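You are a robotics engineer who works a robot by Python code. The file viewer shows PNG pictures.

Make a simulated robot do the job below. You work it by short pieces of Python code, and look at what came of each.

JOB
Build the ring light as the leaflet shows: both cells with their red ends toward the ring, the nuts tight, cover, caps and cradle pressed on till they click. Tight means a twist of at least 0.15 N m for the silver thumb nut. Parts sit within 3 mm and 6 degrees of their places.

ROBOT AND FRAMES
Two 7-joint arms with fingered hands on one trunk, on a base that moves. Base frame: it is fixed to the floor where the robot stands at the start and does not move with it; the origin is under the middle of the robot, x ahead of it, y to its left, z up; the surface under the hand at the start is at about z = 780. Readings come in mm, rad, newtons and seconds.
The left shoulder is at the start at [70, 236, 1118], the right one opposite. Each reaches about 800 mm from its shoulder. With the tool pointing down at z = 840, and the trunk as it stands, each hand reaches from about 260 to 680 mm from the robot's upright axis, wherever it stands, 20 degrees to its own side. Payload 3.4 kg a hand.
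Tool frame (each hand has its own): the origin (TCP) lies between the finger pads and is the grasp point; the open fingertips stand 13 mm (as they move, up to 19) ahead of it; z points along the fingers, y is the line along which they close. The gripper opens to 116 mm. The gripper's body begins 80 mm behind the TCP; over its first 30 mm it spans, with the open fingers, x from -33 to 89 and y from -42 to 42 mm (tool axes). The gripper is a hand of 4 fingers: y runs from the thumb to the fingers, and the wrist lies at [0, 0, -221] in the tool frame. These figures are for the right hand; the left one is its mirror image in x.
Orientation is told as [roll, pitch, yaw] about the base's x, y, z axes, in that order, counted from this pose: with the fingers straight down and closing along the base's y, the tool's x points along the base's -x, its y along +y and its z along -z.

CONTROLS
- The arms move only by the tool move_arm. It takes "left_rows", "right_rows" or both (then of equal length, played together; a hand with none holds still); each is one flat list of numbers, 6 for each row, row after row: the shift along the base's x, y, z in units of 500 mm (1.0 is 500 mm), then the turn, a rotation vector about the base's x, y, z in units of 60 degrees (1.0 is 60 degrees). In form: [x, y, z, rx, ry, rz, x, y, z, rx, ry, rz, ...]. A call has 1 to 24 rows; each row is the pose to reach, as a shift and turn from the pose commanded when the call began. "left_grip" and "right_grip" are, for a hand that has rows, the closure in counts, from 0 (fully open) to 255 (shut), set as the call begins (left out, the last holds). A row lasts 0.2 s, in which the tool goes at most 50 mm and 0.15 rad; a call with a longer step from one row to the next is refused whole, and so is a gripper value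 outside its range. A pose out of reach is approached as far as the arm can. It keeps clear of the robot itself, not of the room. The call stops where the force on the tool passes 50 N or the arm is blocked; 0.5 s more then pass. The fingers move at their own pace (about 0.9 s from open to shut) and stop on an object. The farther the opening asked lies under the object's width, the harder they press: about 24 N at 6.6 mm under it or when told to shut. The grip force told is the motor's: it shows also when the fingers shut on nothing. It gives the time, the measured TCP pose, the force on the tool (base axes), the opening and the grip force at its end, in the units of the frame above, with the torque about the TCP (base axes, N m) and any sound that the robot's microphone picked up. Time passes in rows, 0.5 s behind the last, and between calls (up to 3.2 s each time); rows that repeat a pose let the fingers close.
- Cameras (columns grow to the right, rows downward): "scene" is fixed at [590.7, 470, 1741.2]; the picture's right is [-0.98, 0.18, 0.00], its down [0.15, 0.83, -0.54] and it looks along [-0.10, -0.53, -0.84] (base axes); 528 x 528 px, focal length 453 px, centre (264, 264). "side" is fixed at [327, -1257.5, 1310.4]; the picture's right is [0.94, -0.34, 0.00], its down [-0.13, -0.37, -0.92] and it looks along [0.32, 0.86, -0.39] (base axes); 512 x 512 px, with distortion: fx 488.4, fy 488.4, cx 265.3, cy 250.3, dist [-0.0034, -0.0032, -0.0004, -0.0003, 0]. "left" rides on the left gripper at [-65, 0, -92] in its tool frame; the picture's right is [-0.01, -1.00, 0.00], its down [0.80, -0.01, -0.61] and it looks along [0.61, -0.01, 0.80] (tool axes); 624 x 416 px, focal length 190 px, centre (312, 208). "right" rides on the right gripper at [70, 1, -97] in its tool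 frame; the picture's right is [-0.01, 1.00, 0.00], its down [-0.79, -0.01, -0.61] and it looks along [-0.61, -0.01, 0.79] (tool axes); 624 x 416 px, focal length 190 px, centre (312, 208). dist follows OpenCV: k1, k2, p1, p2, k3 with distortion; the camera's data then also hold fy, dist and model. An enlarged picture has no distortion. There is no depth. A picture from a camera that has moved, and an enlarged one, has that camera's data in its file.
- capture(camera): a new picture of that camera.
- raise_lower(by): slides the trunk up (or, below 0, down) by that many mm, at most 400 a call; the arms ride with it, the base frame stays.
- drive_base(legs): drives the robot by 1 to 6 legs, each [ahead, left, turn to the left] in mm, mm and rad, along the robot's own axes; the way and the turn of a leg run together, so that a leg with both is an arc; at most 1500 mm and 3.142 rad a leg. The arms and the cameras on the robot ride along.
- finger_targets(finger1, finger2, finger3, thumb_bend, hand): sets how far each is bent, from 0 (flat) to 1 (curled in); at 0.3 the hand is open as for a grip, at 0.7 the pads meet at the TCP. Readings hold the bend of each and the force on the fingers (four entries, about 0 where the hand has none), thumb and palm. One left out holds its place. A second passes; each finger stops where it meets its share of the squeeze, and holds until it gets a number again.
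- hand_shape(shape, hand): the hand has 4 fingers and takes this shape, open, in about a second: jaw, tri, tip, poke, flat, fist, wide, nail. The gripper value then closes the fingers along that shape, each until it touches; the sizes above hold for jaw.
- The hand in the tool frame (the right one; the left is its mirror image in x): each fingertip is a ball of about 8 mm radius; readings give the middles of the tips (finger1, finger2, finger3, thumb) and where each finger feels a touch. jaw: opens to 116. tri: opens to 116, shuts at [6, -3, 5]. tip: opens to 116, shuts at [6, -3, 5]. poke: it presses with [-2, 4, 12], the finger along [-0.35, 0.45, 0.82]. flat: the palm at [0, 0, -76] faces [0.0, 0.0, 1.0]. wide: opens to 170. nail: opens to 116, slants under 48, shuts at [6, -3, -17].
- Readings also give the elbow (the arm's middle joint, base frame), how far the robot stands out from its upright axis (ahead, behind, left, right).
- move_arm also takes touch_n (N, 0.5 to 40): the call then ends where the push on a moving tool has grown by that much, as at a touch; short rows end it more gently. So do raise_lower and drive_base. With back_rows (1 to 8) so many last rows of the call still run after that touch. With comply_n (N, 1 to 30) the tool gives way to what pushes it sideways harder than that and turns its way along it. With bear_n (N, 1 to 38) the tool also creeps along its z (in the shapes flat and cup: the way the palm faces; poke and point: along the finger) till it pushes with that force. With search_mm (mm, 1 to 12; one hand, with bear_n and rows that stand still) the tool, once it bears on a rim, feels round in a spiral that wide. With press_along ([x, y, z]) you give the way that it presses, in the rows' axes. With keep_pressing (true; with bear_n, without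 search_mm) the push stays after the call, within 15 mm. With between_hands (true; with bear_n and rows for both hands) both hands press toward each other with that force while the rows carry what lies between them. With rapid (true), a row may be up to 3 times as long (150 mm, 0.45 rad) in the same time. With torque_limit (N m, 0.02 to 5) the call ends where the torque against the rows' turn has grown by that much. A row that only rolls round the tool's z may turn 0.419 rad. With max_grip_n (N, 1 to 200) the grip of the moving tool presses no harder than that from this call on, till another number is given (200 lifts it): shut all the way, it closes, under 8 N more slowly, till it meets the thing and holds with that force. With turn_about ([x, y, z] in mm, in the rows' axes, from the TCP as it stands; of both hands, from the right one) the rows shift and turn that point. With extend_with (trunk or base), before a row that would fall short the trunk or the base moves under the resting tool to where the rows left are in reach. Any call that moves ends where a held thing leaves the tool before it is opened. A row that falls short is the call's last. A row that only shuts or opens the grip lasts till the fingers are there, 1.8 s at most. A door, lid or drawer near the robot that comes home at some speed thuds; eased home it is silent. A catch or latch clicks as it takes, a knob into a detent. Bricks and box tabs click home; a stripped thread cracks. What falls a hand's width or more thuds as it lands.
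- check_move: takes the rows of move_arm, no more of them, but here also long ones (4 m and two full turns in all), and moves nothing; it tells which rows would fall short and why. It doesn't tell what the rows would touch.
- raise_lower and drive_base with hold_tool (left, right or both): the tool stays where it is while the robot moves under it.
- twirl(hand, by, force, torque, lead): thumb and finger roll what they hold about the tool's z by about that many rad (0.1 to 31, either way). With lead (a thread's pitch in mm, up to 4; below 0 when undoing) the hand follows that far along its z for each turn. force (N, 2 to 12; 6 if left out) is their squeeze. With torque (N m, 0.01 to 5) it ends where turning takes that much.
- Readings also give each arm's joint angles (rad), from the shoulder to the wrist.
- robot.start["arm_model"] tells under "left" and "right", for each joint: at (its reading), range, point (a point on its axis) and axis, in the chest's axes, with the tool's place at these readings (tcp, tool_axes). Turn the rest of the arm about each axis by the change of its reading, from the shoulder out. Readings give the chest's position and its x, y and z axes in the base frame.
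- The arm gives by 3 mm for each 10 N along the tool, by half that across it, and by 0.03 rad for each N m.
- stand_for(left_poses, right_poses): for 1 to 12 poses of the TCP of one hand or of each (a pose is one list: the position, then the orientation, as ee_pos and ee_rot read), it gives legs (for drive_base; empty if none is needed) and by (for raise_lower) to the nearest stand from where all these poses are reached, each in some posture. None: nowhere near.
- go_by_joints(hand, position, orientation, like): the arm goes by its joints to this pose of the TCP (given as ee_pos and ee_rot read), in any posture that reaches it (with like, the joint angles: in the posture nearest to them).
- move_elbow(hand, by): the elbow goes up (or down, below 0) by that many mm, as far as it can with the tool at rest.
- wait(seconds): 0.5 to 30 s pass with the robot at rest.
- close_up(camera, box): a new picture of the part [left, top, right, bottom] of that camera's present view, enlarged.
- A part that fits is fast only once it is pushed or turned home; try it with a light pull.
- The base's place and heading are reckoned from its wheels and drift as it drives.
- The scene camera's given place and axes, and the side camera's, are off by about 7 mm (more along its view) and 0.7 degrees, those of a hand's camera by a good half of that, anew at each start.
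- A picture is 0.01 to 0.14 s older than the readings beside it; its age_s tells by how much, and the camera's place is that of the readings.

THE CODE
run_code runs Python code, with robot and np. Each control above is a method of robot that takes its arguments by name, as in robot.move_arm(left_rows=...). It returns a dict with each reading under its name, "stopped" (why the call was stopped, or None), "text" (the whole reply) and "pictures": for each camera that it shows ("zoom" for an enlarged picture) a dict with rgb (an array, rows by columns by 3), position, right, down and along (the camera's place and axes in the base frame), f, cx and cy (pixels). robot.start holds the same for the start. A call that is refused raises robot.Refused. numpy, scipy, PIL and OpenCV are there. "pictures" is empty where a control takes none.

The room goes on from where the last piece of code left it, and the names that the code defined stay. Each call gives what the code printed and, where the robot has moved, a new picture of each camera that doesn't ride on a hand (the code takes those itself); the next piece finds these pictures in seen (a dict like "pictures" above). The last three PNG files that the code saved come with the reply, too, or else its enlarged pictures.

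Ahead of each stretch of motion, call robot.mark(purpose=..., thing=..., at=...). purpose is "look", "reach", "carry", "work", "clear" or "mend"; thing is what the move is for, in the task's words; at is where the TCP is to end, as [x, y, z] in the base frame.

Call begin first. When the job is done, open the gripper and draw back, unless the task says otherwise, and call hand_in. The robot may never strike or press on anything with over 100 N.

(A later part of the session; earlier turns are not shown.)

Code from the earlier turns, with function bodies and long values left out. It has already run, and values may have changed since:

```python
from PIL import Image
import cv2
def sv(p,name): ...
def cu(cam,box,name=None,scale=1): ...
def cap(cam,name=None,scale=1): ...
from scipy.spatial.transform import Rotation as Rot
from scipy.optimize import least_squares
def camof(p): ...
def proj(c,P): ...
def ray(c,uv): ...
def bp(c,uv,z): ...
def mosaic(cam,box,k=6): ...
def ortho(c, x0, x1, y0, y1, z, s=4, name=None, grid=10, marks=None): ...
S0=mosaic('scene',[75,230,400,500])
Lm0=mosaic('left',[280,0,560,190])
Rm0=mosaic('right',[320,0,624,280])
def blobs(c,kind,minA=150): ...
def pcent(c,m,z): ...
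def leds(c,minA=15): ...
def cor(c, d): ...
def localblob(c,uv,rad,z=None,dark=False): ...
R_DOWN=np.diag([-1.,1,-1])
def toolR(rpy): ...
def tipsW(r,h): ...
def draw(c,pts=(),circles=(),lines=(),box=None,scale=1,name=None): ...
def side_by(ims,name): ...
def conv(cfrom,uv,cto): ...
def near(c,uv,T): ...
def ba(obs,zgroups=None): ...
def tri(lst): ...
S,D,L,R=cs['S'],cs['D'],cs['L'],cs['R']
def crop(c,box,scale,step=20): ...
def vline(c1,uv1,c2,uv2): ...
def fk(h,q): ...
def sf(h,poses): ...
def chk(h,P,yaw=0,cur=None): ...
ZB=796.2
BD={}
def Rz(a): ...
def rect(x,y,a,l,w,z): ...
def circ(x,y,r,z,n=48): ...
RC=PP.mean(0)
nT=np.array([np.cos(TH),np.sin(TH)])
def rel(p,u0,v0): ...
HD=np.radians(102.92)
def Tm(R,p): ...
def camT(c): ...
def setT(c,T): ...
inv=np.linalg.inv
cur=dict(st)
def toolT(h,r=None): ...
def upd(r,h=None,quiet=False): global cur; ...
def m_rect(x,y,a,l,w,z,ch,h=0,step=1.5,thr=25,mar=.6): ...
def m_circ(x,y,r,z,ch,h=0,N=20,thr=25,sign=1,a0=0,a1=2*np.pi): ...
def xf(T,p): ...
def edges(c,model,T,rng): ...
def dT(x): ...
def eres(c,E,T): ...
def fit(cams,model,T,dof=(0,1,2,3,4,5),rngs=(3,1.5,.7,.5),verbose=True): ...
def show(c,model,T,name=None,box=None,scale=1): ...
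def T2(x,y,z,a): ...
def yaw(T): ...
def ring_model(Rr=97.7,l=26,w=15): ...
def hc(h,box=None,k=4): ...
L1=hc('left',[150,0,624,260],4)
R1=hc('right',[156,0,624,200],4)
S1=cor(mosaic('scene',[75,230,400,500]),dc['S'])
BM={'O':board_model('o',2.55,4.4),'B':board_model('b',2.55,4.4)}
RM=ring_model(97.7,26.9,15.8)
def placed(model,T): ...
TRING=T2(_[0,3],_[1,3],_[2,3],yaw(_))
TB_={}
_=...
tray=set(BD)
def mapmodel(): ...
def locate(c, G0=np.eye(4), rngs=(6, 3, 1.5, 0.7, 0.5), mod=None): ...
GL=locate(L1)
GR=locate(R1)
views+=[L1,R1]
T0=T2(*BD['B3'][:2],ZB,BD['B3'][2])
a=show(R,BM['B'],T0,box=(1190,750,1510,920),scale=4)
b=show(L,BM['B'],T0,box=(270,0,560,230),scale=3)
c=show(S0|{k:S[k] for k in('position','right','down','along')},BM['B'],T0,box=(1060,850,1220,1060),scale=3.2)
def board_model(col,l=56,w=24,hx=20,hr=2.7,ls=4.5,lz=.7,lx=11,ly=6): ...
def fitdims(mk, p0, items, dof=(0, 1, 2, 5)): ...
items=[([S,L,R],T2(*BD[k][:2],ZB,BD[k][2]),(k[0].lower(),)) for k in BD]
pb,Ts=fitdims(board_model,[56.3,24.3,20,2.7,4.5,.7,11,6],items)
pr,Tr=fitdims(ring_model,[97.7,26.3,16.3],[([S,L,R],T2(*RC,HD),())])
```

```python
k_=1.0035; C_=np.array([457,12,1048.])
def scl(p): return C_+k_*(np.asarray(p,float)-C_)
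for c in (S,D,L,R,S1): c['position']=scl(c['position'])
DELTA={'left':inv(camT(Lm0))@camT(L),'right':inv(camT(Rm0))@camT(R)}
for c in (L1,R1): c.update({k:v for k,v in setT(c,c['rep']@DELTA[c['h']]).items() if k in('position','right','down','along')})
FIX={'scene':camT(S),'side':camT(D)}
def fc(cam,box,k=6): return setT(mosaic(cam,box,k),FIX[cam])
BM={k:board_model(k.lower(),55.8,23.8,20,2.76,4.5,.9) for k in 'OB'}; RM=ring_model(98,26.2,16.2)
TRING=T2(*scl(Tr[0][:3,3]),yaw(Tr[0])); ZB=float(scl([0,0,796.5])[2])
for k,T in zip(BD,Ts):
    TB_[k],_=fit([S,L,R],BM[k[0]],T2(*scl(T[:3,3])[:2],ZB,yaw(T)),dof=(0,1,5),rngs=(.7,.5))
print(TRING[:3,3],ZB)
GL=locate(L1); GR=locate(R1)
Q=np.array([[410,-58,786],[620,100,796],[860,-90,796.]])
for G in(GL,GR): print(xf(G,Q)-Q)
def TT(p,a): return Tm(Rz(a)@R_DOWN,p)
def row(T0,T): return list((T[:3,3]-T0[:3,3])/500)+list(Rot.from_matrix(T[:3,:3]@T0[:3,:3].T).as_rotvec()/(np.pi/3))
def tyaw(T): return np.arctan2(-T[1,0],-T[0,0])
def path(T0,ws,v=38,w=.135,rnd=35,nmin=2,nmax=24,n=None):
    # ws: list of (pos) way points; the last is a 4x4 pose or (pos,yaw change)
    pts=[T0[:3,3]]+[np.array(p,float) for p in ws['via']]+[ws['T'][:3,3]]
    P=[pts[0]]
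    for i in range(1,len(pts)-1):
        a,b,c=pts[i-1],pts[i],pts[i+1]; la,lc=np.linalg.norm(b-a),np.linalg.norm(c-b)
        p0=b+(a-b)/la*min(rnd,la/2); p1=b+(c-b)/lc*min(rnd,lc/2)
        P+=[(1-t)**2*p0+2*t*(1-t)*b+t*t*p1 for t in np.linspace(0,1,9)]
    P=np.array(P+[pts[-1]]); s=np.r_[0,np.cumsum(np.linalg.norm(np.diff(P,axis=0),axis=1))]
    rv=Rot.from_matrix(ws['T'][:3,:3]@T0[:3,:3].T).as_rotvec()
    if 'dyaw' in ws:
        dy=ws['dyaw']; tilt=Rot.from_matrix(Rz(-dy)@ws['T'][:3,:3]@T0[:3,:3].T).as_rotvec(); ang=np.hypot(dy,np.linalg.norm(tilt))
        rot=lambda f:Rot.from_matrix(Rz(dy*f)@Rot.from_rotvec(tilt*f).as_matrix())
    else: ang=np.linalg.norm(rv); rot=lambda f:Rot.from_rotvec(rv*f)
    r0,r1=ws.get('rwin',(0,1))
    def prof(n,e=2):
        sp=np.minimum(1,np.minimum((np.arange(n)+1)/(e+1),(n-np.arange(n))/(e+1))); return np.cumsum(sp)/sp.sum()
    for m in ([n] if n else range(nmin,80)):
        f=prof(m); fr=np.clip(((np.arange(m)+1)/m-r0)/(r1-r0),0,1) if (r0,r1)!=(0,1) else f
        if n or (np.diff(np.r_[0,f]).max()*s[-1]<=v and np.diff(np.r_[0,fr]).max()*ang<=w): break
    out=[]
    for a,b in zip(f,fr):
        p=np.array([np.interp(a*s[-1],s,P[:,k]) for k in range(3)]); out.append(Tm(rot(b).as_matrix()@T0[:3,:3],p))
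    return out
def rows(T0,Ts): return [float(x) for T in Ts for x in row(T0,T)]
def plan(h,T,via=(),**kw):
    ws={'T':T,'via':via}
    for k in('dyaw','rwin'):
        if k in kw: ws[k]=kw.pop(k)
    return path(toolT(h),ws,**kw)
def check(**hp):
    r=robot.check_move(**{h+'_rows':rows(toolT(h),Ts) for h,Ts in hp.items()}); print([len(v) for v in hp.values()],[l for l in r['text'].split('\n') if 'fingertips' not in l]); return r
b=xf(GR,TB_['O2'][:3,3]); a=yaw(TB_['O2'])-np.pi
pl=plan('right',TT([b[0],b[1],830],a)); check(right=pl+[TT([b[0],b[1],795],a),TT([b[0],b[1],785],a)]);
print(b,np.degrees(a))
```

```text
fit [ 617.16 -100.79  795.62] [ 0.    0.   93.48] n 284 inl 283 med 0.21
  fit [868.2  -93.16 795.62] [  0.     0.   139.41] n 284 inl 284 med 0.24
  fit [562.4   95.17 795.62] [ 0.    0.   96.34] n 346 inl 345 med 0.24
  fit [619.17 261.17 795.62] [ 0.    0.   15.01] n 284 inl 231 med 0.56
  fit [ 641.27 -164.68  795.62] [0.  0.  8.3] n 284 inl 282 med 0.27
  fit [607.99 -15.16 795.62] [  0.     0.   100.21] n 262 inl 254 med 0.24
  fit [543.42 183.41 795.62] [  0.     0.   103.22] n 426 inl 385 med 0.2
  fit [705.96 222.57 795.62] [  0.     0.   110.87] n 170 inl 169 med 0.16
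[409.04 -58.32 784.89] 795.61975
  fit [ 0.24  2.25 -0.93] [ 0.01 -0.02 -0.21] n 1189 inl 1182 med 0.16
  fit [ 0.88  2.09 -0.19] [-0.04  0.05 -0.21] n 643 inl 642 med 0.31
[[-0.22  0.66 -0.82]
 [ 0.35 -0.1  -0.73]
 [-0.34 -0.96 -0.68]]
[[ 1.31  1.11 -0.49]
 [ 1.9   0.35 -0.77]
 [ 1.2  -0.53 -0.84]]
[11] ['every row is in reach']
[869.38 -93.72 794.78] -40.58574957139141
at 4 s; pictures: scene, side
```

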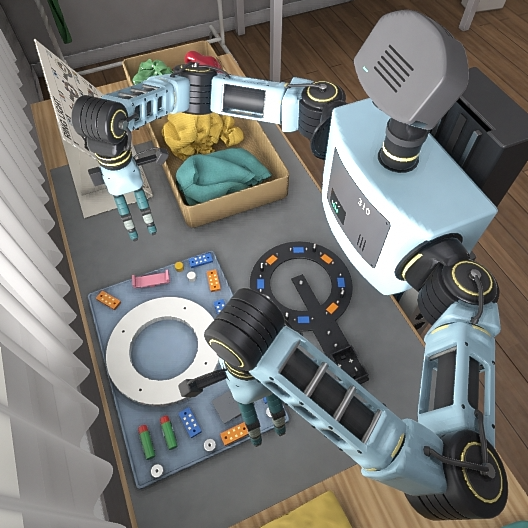

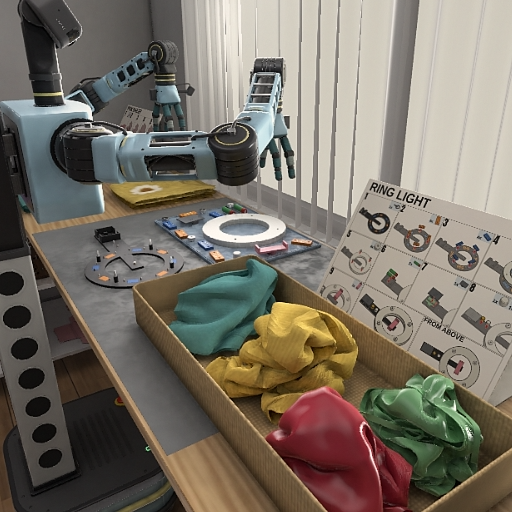

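```python
def cnt(gap): return int(round(255*(1-gap/116)))
def go(h,Ts,grip=None,other=None,quiet=False,**kw):
    T0=toolT(h); a={h+'_rows':rows(T0,Ts)}
    if grip is not None: a[h+'_grip']=int(grip)
    if other:
        h2,Ts2,g2=other; n=max(len(Ts),len(Ts2)); a[h+'_rows']=rows(T0,Ts+[Ts[-1]]*(n-len(Ts))); a[h2+'_rows']=rows(toolT(h2),Ts2+[Ts2[-1]]*(n-len(Ts2)))
        if g2 is not None: a[h2+'_grip']=int(g2)
    r=robot.move_arm(**a,**kw); upd(r,None if other else h,quiet)
    e=Ts[-1][:3,3]-toolT(h)[:3,3]
    if not quiet: print('  err',e,np.degrees(Rot.from_matrix(Ts[-1][:3,:3]@toolT(h)[:3,:3].T).as_rotvec()),'q',cur[h+'_joint angles'],'chest z',cur['chest position'][2]); print('  tips',cur[h+'_fingertips'])
    return r
robot.mark(purpose='reach',thing='orange LED board',at=[869,-94,835])
off=np.array([6,-3,0.])
T=TT([b[0],b[1],835],a); T[:3,3]-=T[:3,:3]@off
r=go('right',plan('right',T,via=[[b[0]-25,b[1]-12,900]],rnd=60),grip=cnt(36))
c=hc('right',[104,40,520,330],3); sv(c,'a.png')
side_by([cu('side',[270,170,355,255])['rgb'],cu('scene',[60,235,148,323])['rgb']],'b.png')
```

```text
t 6.6 stopped: None ["right joints allow a turn about the tool's z of: [0.0, -5.76]"]
  right [874.1, -93.5, 834.8] [ -0.11   0.   -40.51] F [0.0, -0.8, 0.7] M [-0.01, 0.01, 0.0] gap 35.3 grip 0.1 ff [0.0, 0.1, 0.1, 0.0, 0.0, 0.0]
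  err [ 1.79 -1.84  0.2 ] [ 0.09 -0.07 -0.08] q [1.412, 0.23, -1.408, 0.646, -1.763, 1.52, 2.894] chest z 1116.7
  tips [[18.9, 25.8, -16.5], [-18.8, 25.7, -17.0], [-18.7, -25.0, -16.5], [19.6, -25.6, -16.4]]
at 7 s; pictures: scene, side, a.png, b.png
```

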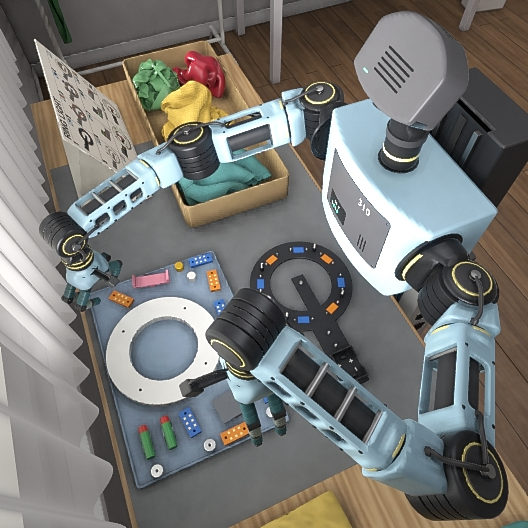

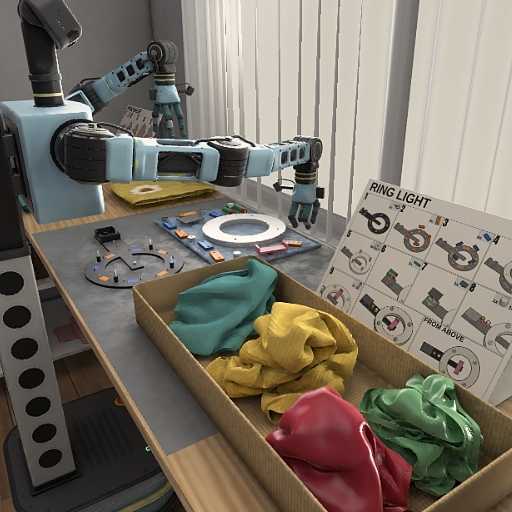

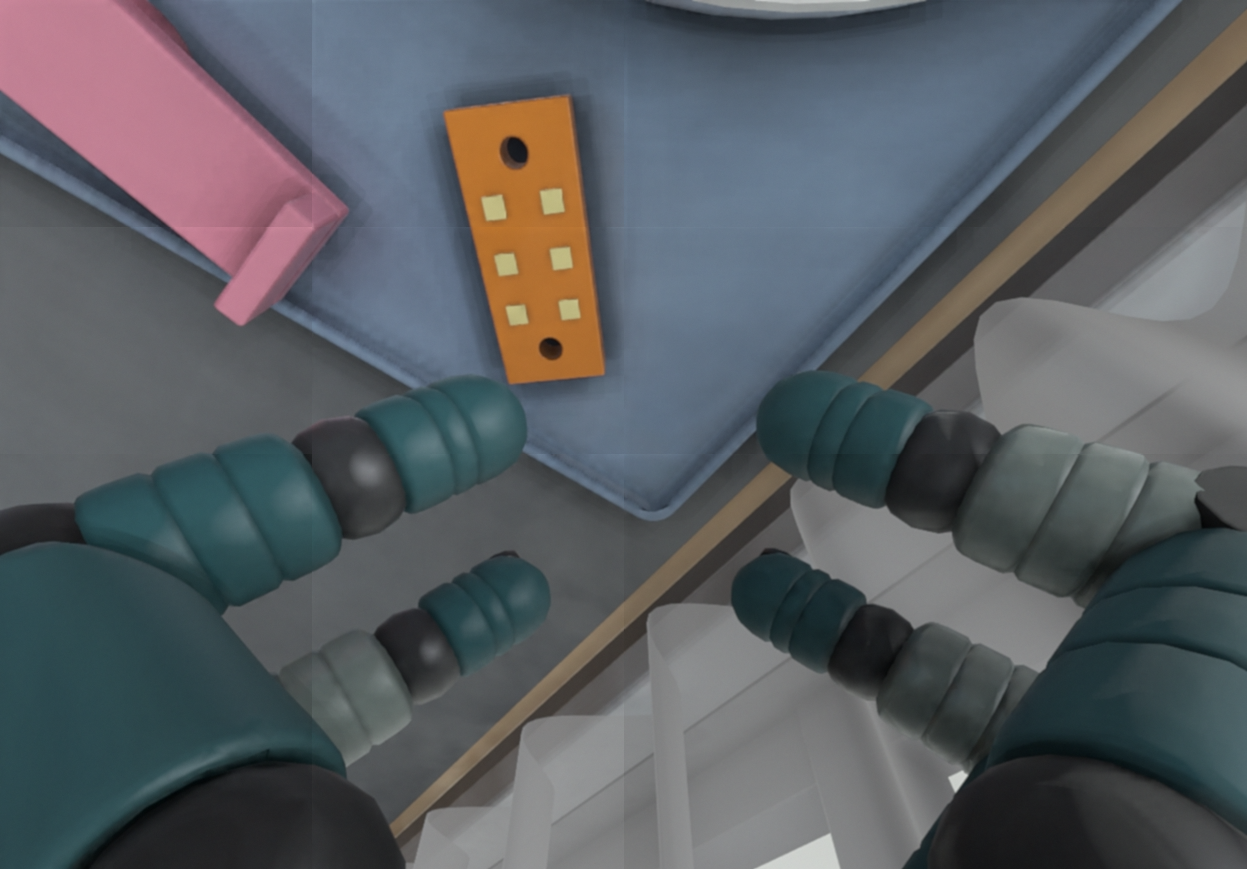

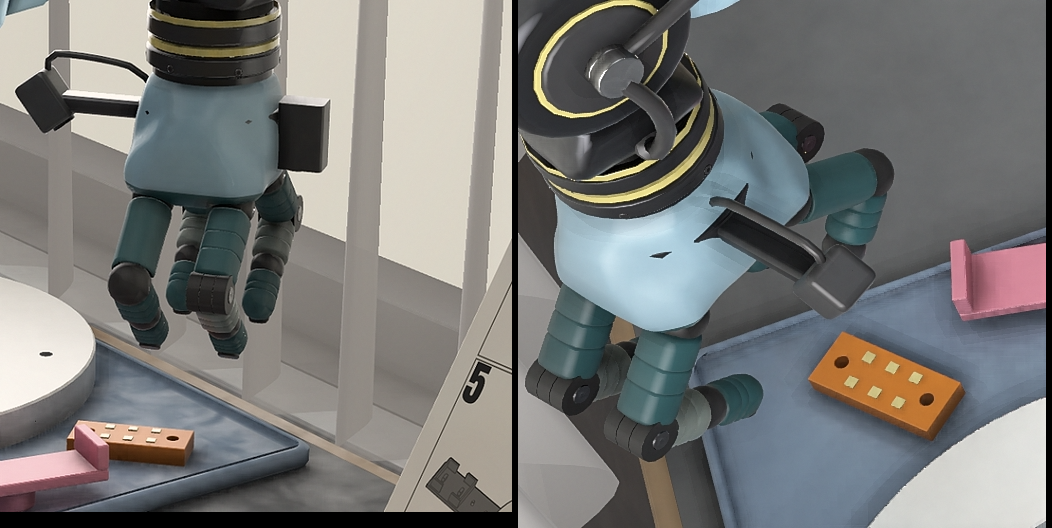

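```python
def board_init(c,near,z,rad=30):
    Q=np.array([bp(c,u,z+.9) for u,a in leds(c,40)]); Q=Q[np.linalg.norm(Q[:,:2]-near[:2],axis=1)<rad][:,:2]
    m=Q.mean(0); w,v=np.linalg.eigh(np.cov((Q-m).T)); print('  leds',len(Q)); return T2(m[0],m[1],z,np.arctan2(v[1,1],v[0,1])%np.pi)
S2=fc('scene',[75,230,400,500])
Ti=board_init(S2,np.array([842,-92]),ZB); Ts_,_=fit(S2,BM['O'],Ti,dof=(0,1,5),rngs=(1.5,.7,.5)); TB_['O2']=Ts_
Th,_=fit(c,BM['O'],GR@Ts_,rngs=(3,1.5,.7,.4)); Th2,_=fit(c,BM['O'],GR@Ts_,dof=(0,1,2,5),rngs=(3,1.5,.7,.4)); print((GR@Ts_)[:3,3],np.degrees(yaw(GR@Ts_)))
c['G']=Th2@inv(Ts_); c['obj']=('O2',Ts_); views.append(c)
d=np.abs(cv2.GaussianBlur(S2['rgb'],(0,0),2).astype(int)-cv2.GaussianBlur(S1['rgb'],(0,0),2)).max(-1)
Image.fromarray(cv2.resize(np.hstack([S2['rgb'],np.repeat(np.clip(d*3,0,255).astype(np.uint8)[...,None],3,-1)]),None,fx=.42,fy=.42,interpolation=cv2.INTER_AREA)).save('b.png')
draw(c,circles=[(t,8) for t in tipsW(cur,'right')],name='a.png');
```

```text
leds 6
  fit [837.98 -90.46 795.62] [  0.     0.   144.71] n 142 inl 142 med 0.14
  fit [838.86 -92.79 795.21] [  0.36   0.45 144.69] n 142 inl 142 med 0.19
  fit [838.85 -92.71 795.5 ] [  0.06  -0.02 144.6 ] n 142 inl 142 med 0.22
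[839.18 -90.9  794.8 ] 144.50194123938263
at 7 s; pictures: b.png, a.png
```

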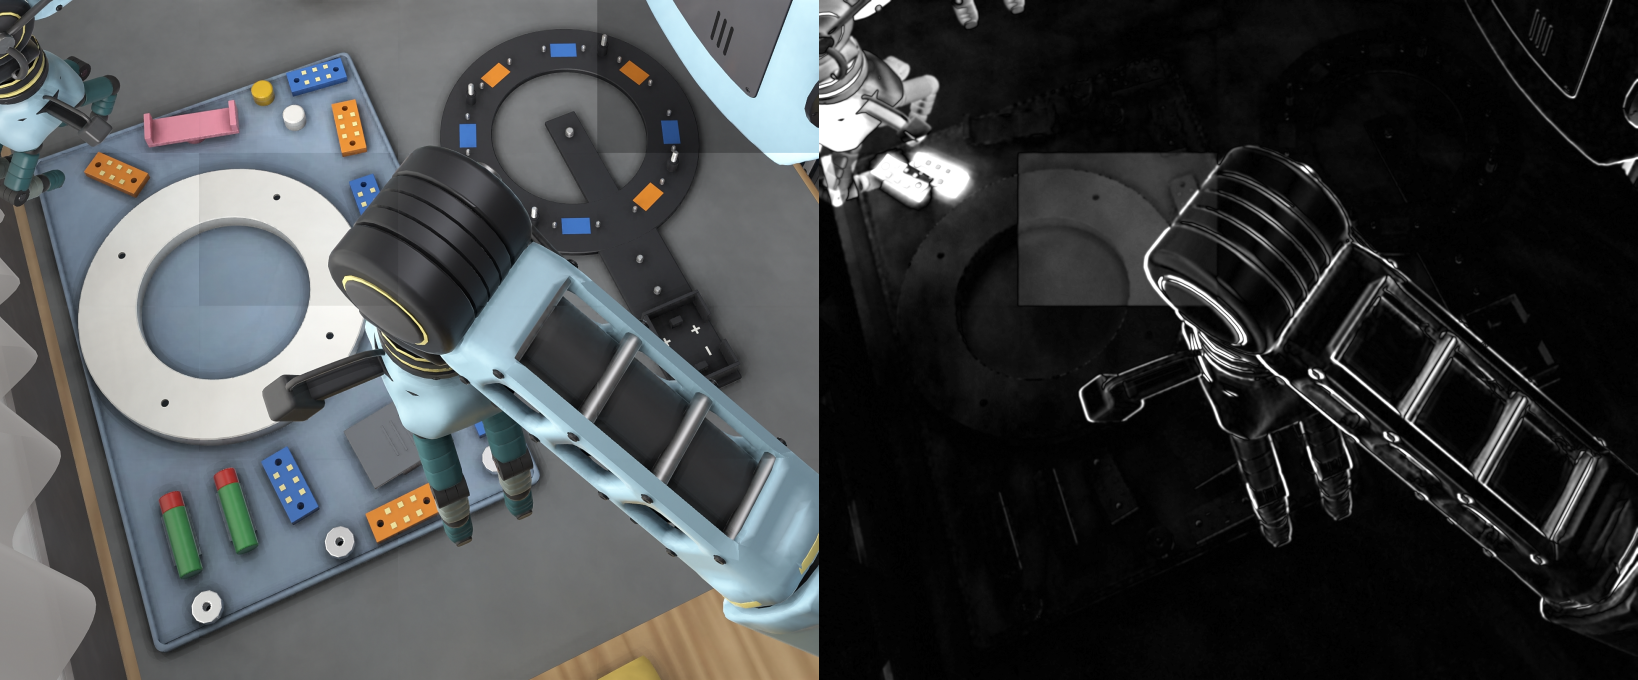

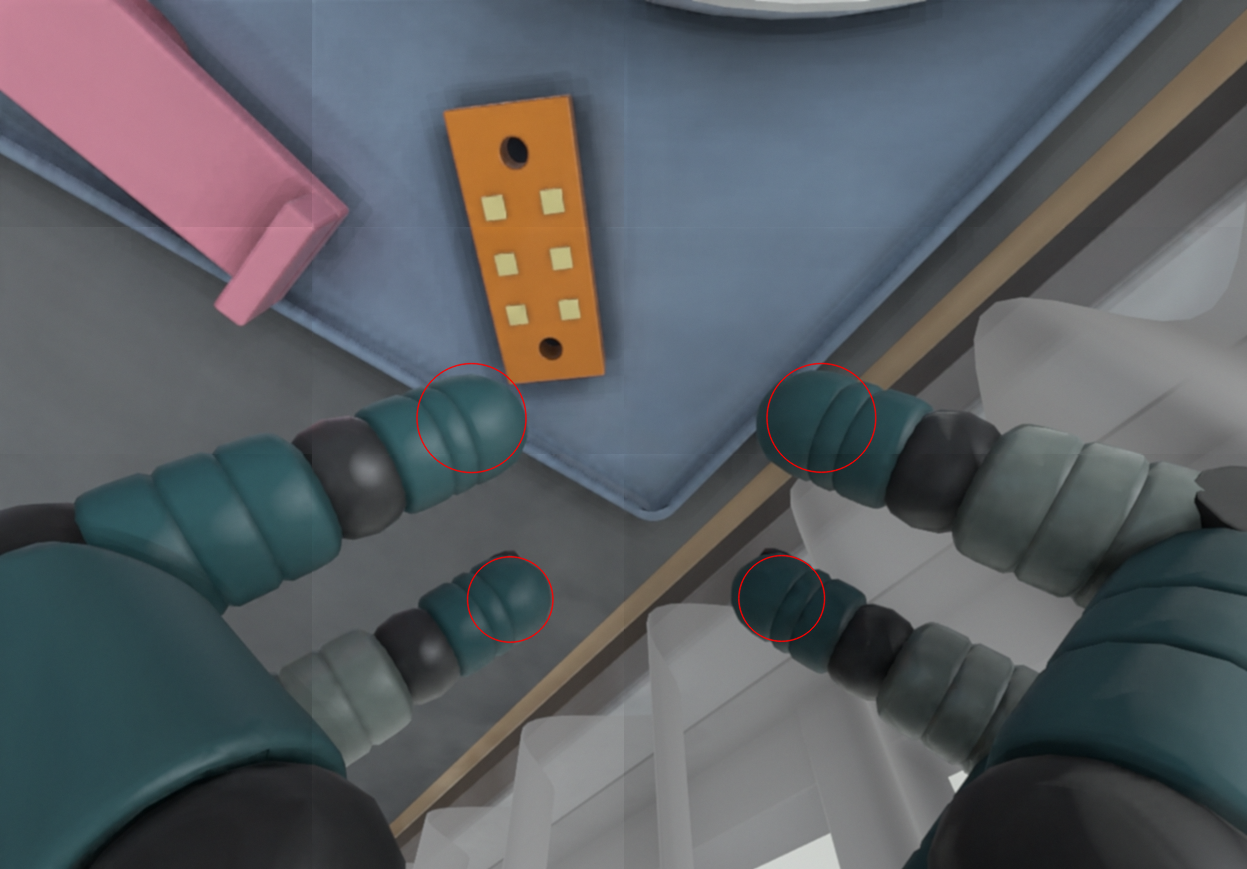

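```python
Image.fromarray(crop(S2,(320,220,600,370),5)).save('a.png')
Image.fromarray(crop(D,(1090,285,1330,405),5)).save('b.png')
Image.fromarray(crop(R1,(500,290,640,520),4)).save('c.png')
```

```text
at 7 s; pictures: a.png, b.png, c.png
```

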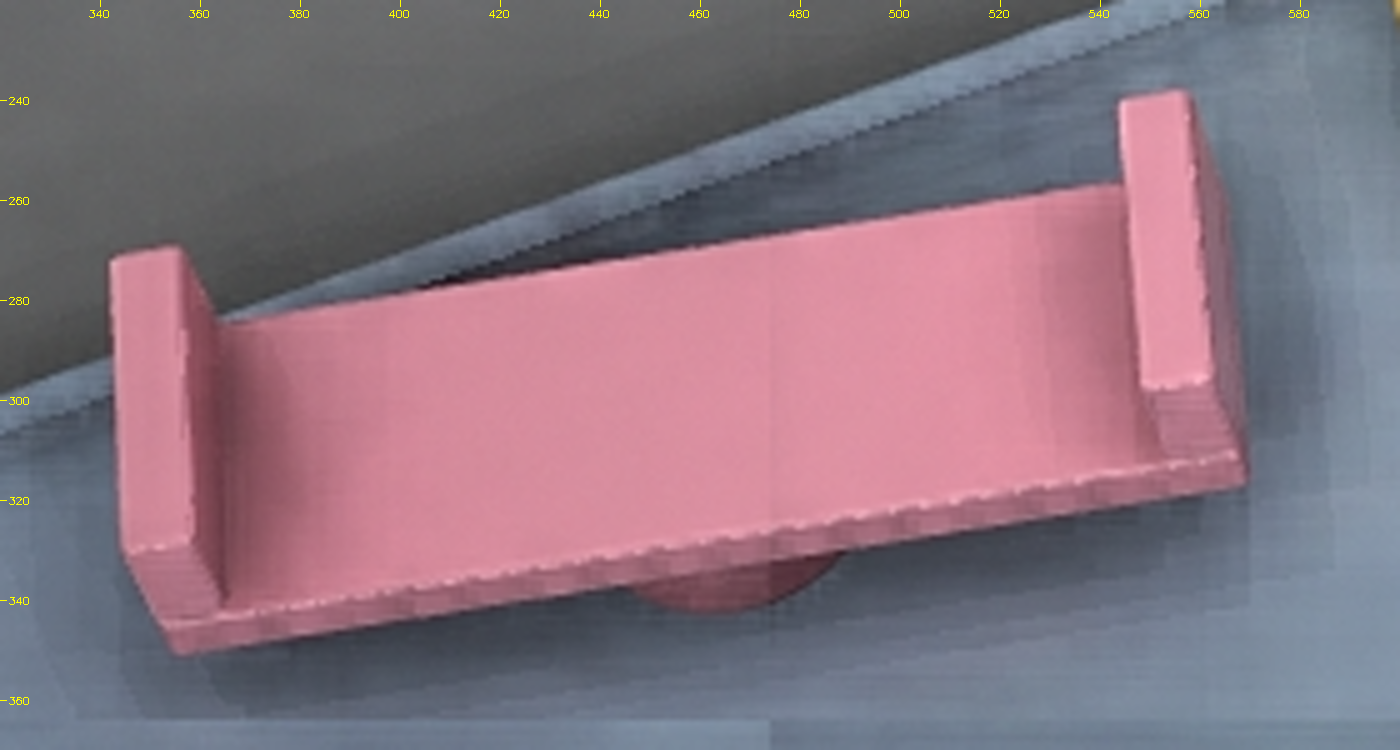

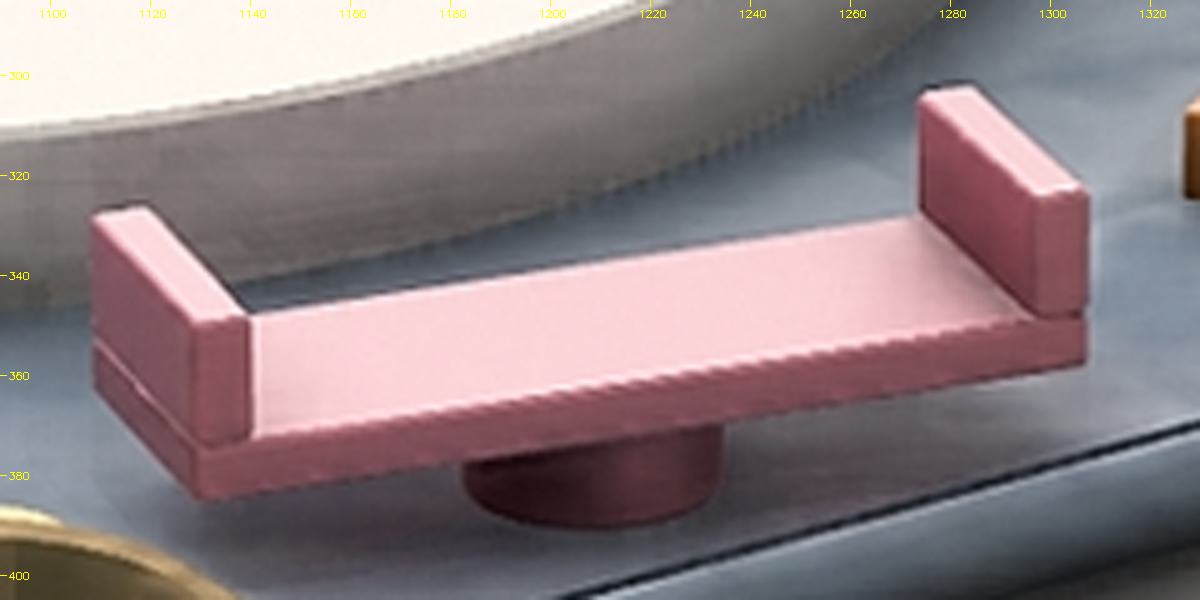

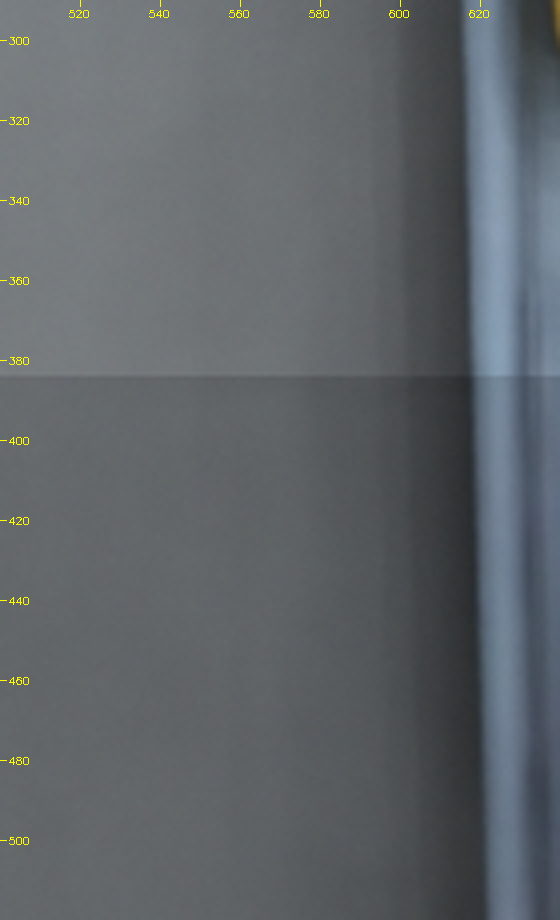

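```python
cr=[tri([(S2,a_),(D,b_)]) for a_,b_ in (((342,271.5),(1307.5,323)),((345,330.5),(1284,301.5)),((558,237.5),(1128,349)),((562.5,295.5),(1108,328)),((355,351),(1284,337)),((569.5,317),(1108.5,362)))]
for X,e in cr: print(X,e,xf(inv(Ts_),X))
CRD=np.array([x for x,e in cr])
print(bp(D,(1209,381),787.6), bp(D,(1183,379),787.6),bp(D,(1235,378),787.6))
```

```text
[ 806.41 -138.59  813.65] [0.1, 0.1] [-2.04 57.53 18.03]
[ 806.24 -111.    813.68] [0.09, 0.09] [14.04 35.1  18.06]
[ 720.71 -138.4   814.03] [0.02, 0.02] [ 68.02 106.88  18.41]
[ 720.96 -111.19  813.54] [0.01, 0.01] [83.54 84.52 17.92]
[ 806.33 -111.56  796.36] [0.08, 0.08] [13.64 35.51  0.74]
[ 721.06 -111.04  796.93] [0.09, 0.09] [83.55 84.34  1.31]
[ 763.08 -127.56  787.6 ] [ 752.95 -121.16  787.6 ] [ 775.26 -128.68  787.6 ]
at 7 s; pictures: none, as the robot has not moved
```

```python
Tt=toolT('right')
def on_plane(c,uv,T,ax,val):
    o=xf(inv(T),c['position']); d=T[:3,:3].T@ray(c,uv); return o+d*(val-o[ax])/d[ax]
for nm,uv,x in (('thumb tip',(476,424),19.6),('thumb j',(350,478),19.6),('f1 tip',(810,421),18.9),('f1 j',(947,470),18.9),('f3 tip',(508,597),-18.7),('f3 j',(418,655),-18.7),('nail3',(510,552),-18.7)):
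    print(nm,on_plane(c,uv,Tt,0,x))
p=fc('side',[262,170,347,255]); Gi=inv(c['G']); 
a=draw(p,circles=[(xf(Gi,t),8) for t in tipsW(cur,'right')],box=(140,200,370,370),scale=5); Image.fromarray(a).save('a.png')
p=cu('right',[230,190,400,280],'b.png',2)
```

```text
thumb tip [ 19.6  -24.58 -18.18]
thumb j [ 19.6  -37.76 -31.53]
f1 tip [ 18.9   23.89 -17.38]
f1 j [ 18.9   37.88 -30.49]
f3 tip [-18.7  -25.52 -15.85]
f3 j [-18.7  -38.77 -29.01]
nail3 [-18.7  -27.07  -3.24]
at 7 s; pictures: a.png, b.png
```

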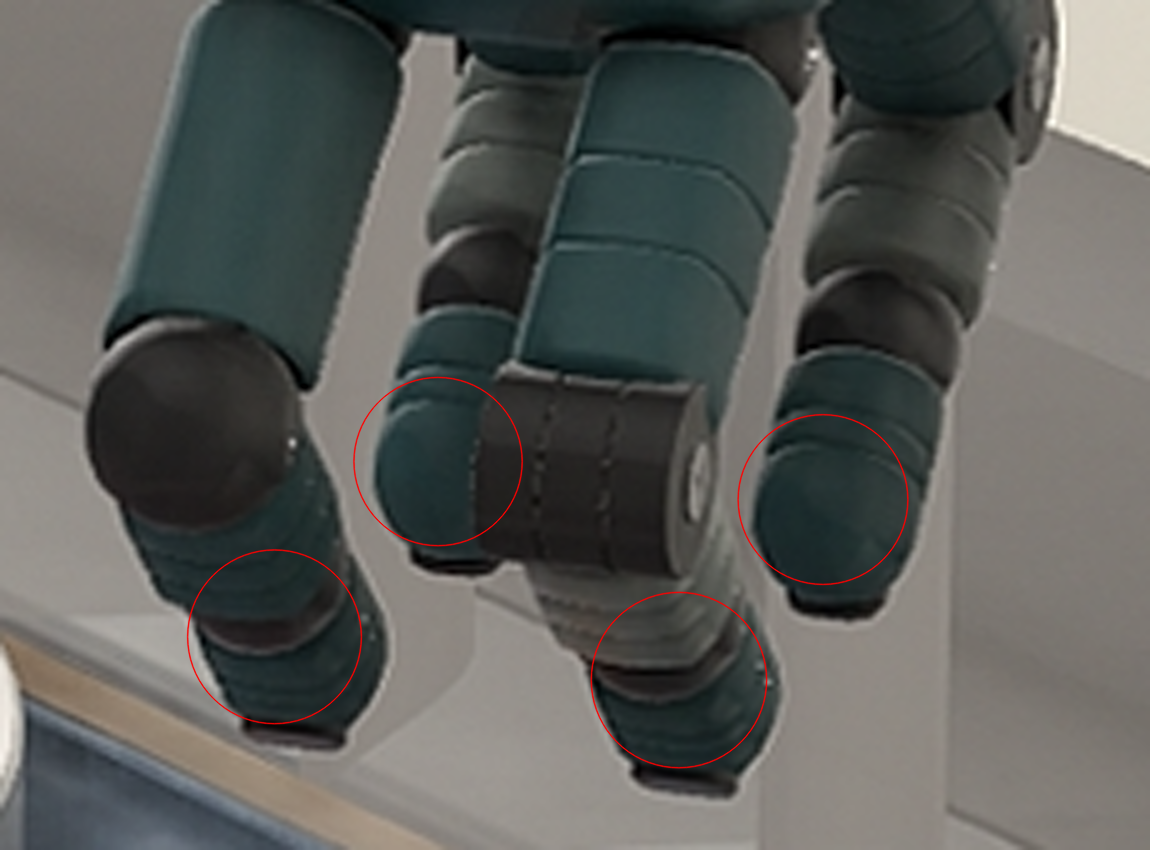

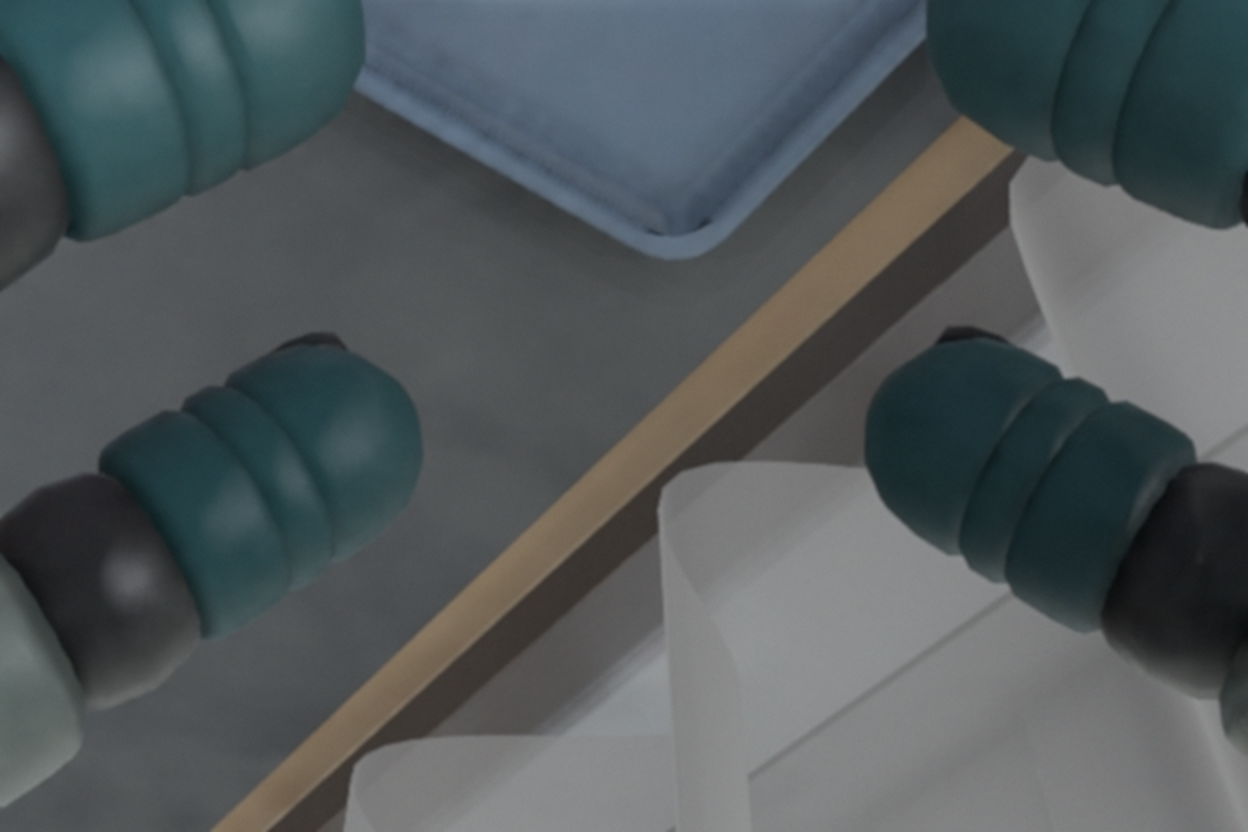

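```python
Sx=fc('scene',[40,290,130,470],3); sv(Sx,'a.png')
for uv in((985,312),(797,487),(652,612)):
    print([ (z,np.round(bp(c,uv,z)[:2]),round(float(bp(c,uv,z)[:2]@nT))) for z in(740,770,790)])
for p in ((860,283),(887,165),(907,75)):
    X=np.array([*p,791.]); o=S['position']; print([(z,np.round((o+(X-o)*(z-o[2])/(791-o[2]))[:2]),round(float((o+(X-o)*(z-o[2])/(791-o[2]))[:2]@nT))) for z in(740,770,790)])
Tt=toolT('right'); print([float(xf(Tt,np.array([x,74,5.]))[:2]@nT) for x in(-27,27)])
```

```text
[(740, array([952.,  -9.]), 928), (770, array([932., -17.]), 906), (790, array([918., -22.]), 892)]
[(740, array([973., -92.]), 930), (770, array([949., -86.]), 908), (790, array([933., -82.]), 894)]
[(740, array([ 991., -182.]), 929), (770, array([ 965., -162.]), 907), (790, array([ 947., -148.]), 893)]
[(740, array([874., 273.]), 912), (770, array([866., 279.]), 905), (790, array([860., 283.]), 901)]
[(740, array([903., 148.]), 913), (770, array([893., 158.]), 907), (790, array([887., 165.]), 902)]
[(740, array([924.,  54.]), 914), (770, array([914.,  66.]), 907), (790, array([907.,  75.]), 902)]
[908.9344888598366, 876.3673587743242]
at 7 s; pictures: a.png
```

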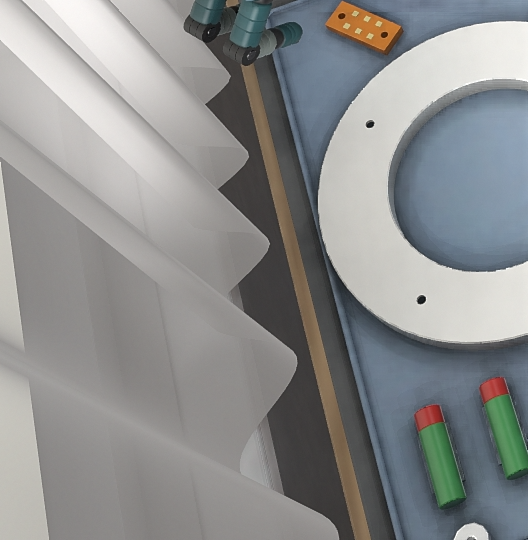

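```python
b=Th2[:3,3]; a=yaw(Th2)-np.pi
robot.mark(purpose='reach',thing='orange LED board',at=[float(b[0]),float(b[1]),803])
go('right',plan('right',TT([b[0],b[1],839],a),v=20),quiet=True)
upd(robot.hand_shape(shape='jaw',hand='right'),'right')
T0=toolT('right'); Tg=TT([b[0],b[1],839],a)
go('right',[Tg,Tg]+[TT([b[0],b[1],z],a) for z in(835,827,821,819)],grip=cnt(31))
c=hc('right',[208,90,416,300],3)
Th,_=fit(c,BM['O'],Th2,dof=(0,1,2,5),rngs=(3,1.5,.7,.4)); print(inv(toolT('right'))@Th)
draw(c,circles=[(t,8) for t in tipsW(cur,'right')],name='a.png',scale=1.4);
side_by([cu('side',[255,180,340,265])['rgb'],cu('scene',[70,235,158,323])['rgb']],'b.png')
```

```text
t 9.2 stopped: None []
  right [839.6, -95.6, 840.8] [  0.06  -0.17 -35.47] F [0.4, 0.4, -0.9] M [0.0, -0.02, 0.02] gap 114.4 grip 0.1 ff [0.0, 0.1, 0.1, 0.1, 0.1, 0.0]
t 11.0 stopped: None ["right joints allow a turn about the tool's z of: [0.0, -5.934]"]
  right [838.3, -93.6, 819.5] [  0.06  -0.17 -35.47] F [-0.3, -0.4, -1.1] M [0.02, 0.02, 0.01] gap 28.1 grip 0.0 ff [0.0, 0.1, 0.1, 0.0, 0.0, 0.1]
  err [ 0.55  0.89 -0.5 ] [0.05 0.17 0.07] q [1.354, 0.396, -1.422, 1.007, -1.778, 1.513, 3.002] chest z 1116.7
  tips [[18.5, 17.9, 3.0], [-19.1, 18.3, 3.4], [-17.6, -18.4, 3.2], [18.9, -19.3, 3.5]]
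  fit [838.79 -92.54 796.36] [  0.06  -0.02 144.56] n 169 inl 169 med 0.3
[[ 1.   -0.   -0.    0.29]
 [-0.   -1.    0.    1.13]
 [-0.   -0.   -1.   23.14]
 [ 0.    0.    0.    1.  ]]
at 11 s; pictures: scene, side, a.png, b.png
```

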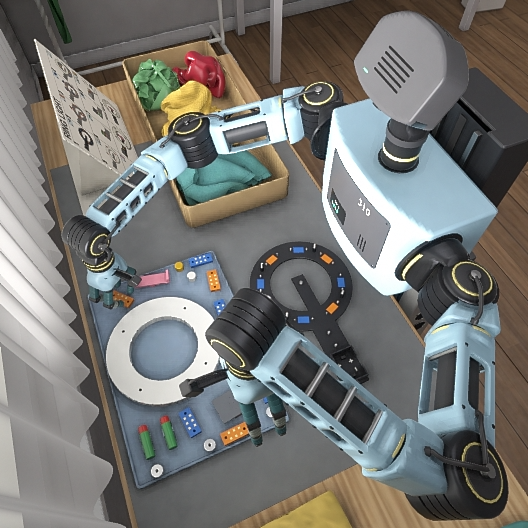

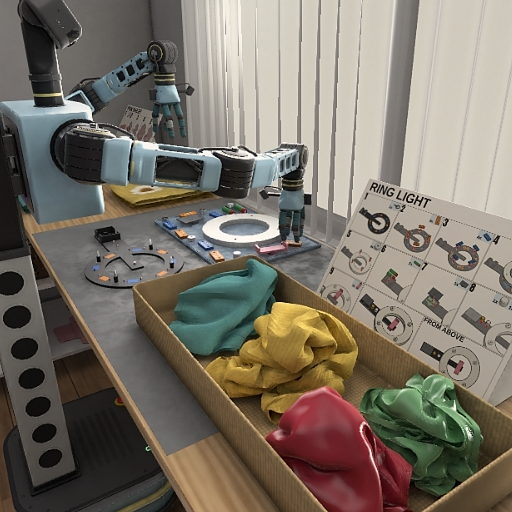

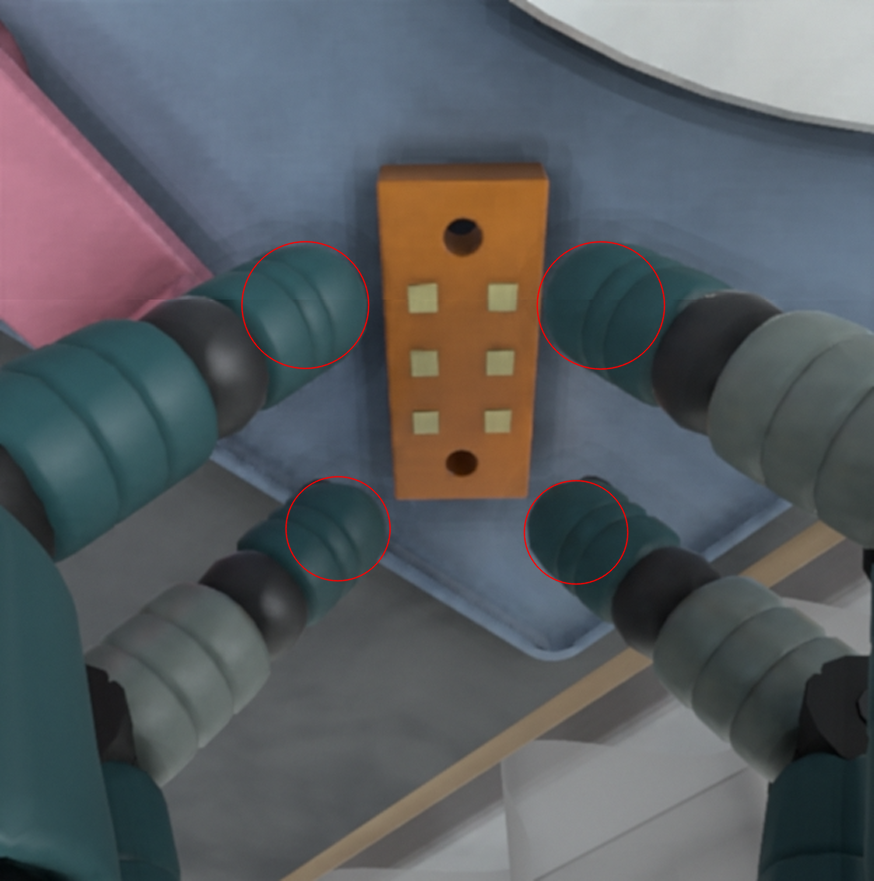

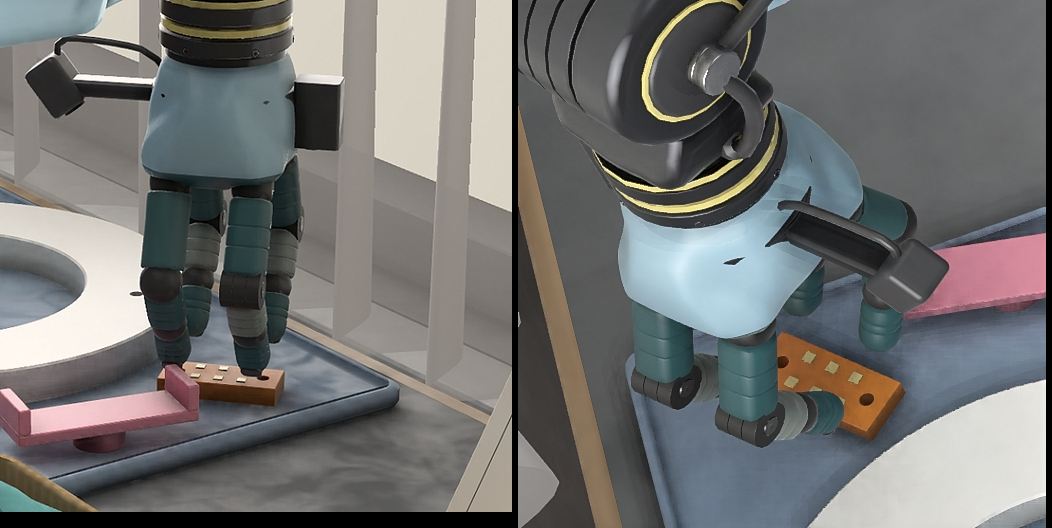

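```python
def gpose(Tb,z,dx=0,dy=0,a=None):
    T=TT([Tb[0,3],Tb[1,3],z],a); T[:3,3]+=T[:3,:3]@[dx,dy,0]; return T
a=tyaw(toolT('right'))
go('right',plan('right',gpose(Th,811,4,.8,a),n=3),grip=cnt(41))
c=hc('right',[208,110,416,249],3)
Th,_=fit(c,BM['O'],Th,dof=(0,1,2,5),rngs=(3,1.5,.7,.4)); print(inv(toolT('right'))@Th)
draw(c,circles=[(t,8) for t in tipsW(cur,'right')],name='a.png',scale=1.4);
```

```text
t 12.2 stopped: None ["right joints allow a turn about the tool's z of: [0.0, -5.934]"]
  right [835.9, -89.3, 810.5] [ -0.29   0.34 -35.64] F [0.6, 0.1, 0.0] M [-0.04, -0.04, -0.03] gap 40.5 grip 0.1 ff [0.0, 0.1, 0.0, 0.0, 0.1, 0.1]
  err [ 0.1  -0.26  0.5 ] [ 0.03 -0.45  0.17] q [1.34, 0.374, -1.426, 0.977, -1.778, 1.503, 2.997] chest z 1116.7
  tips [[19.3, 27.8, 5.6], [-19.0, 28.4, 4.7], [-18.9, -28.7, 4.4], [18.7, -28.2, 5.3]]
  fit [838.74 -93.08 794.66] [  0.06  -0.02 144.53] n 169 inl 169 med 0.26
[[ 1.   -0.    0.01 -4.6 ]
 [-0.   -1.   -0.   -1.34]
 [ 0.01  0.   -1.   15.82]
 [ 0.    0.    0.    1.  ]]
at 12 s; pictures: scene, side, a.png
```

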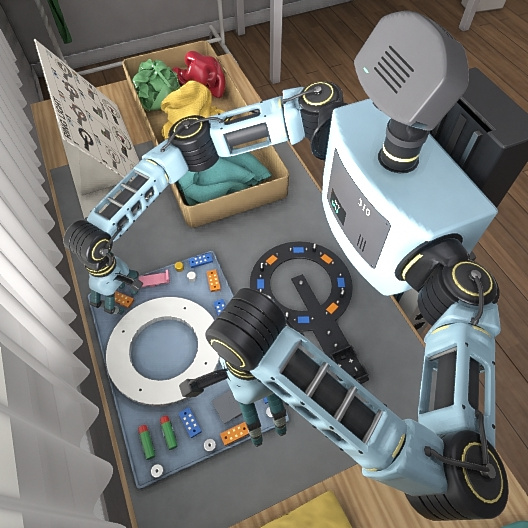

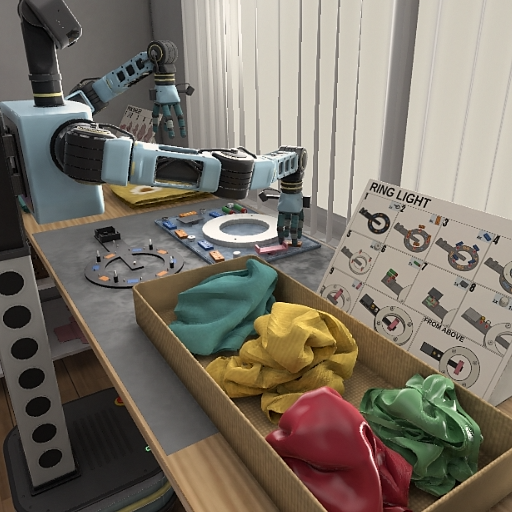

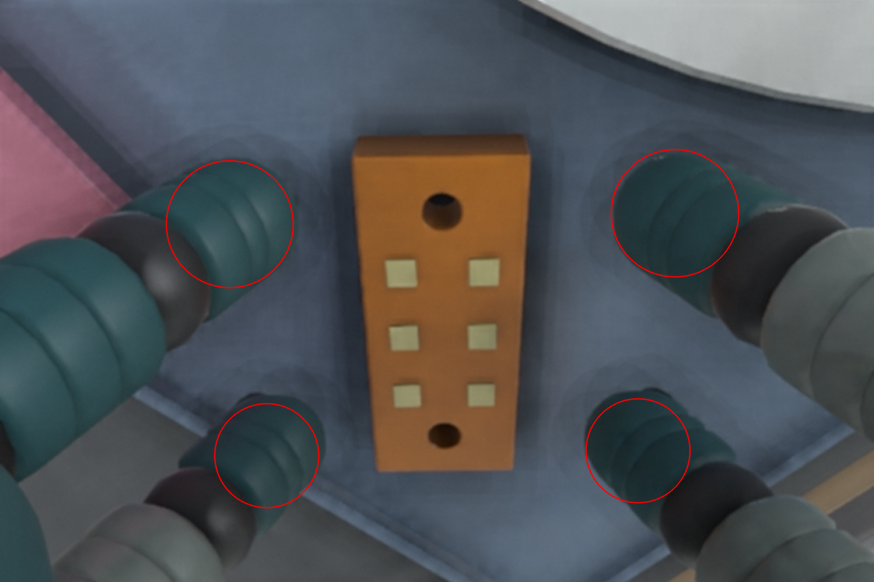

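```python
def rel_rows(h,ds,drot=None):
    T0=toolT(h); out=[]
    for i,d in enumerate(ds):
        T=T0.copy(); T[:3,3]+=np.array(d,float)
        if drot is not None: T[:3,:3]=Rot.from_rotvec(np.array(drot[i] if np.ndim(drot)==2 else drot,float)).as_matrix()@T[:3,:3]
        out.append(T)
    return out
go('right',rel_rows('right',[[0,0,-z] for z in(4,7,9,10.5,12,13.5,15)]),touch_n=2)
c=hc('right',[208,110,416,249],3)
Th,_=fit(c,BM['O'],Th,rngs=(3,1.5,.7,.4)); print(inv(toolT('right'))@Th)
draw(c,circles=[(t,8) for t in tipsW(cur,'right')],name='a.png',scale=1.4);
```

```text
t 13.8 stopped: stopped in row 6 (right hand): the force on the tool changed by as much as was asked; the commanded pose now lies on the row's line, as far along as the tool got ["right joints allow a turn about the tool's z of: [0.0, -5.934]", "stopped in row 6 (right hand): the force on the tool changed by as much as was asked; the commanded pose now lies on the row's line, as far along as the tool got"]
  right [835.2, -86.2, 802.3] [ -0.29   0.34 -35.64] F [-0.1, 0.1, 0.5] M [0.01, 0.0, -0.01] gap 40.7 grip 0.2 ff [0.0, 0.0, 0.0, 0.0, 0.0, 0.0]
  err [ 0.7 -3.1 -6.8] [0. 0. 0.] q [1.328, 0.365, -1.431, 0.969, -1.784, 1.487, 2.995] chest z 1116.7
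  tips [[19.3, 27.8, 5.6], [-18.3, 29.3, 4.1], [-18.9, -28.7, 4.4], [18.7, -28.2, 5.3]]
  fit [838.33 -92.15 795.04] [  0.14  -0.29 144.52] n 169 inl 163 med 0.19
[[ 1.   -0.    0.   -6.06]
 [-0.   -1.   -0.   -2.98]
 [ 0.    0.   -1.    7.23]
 [ 0.    0.    0.    1.  ]]
at 14 s; pictures: scene, side, a.png
```

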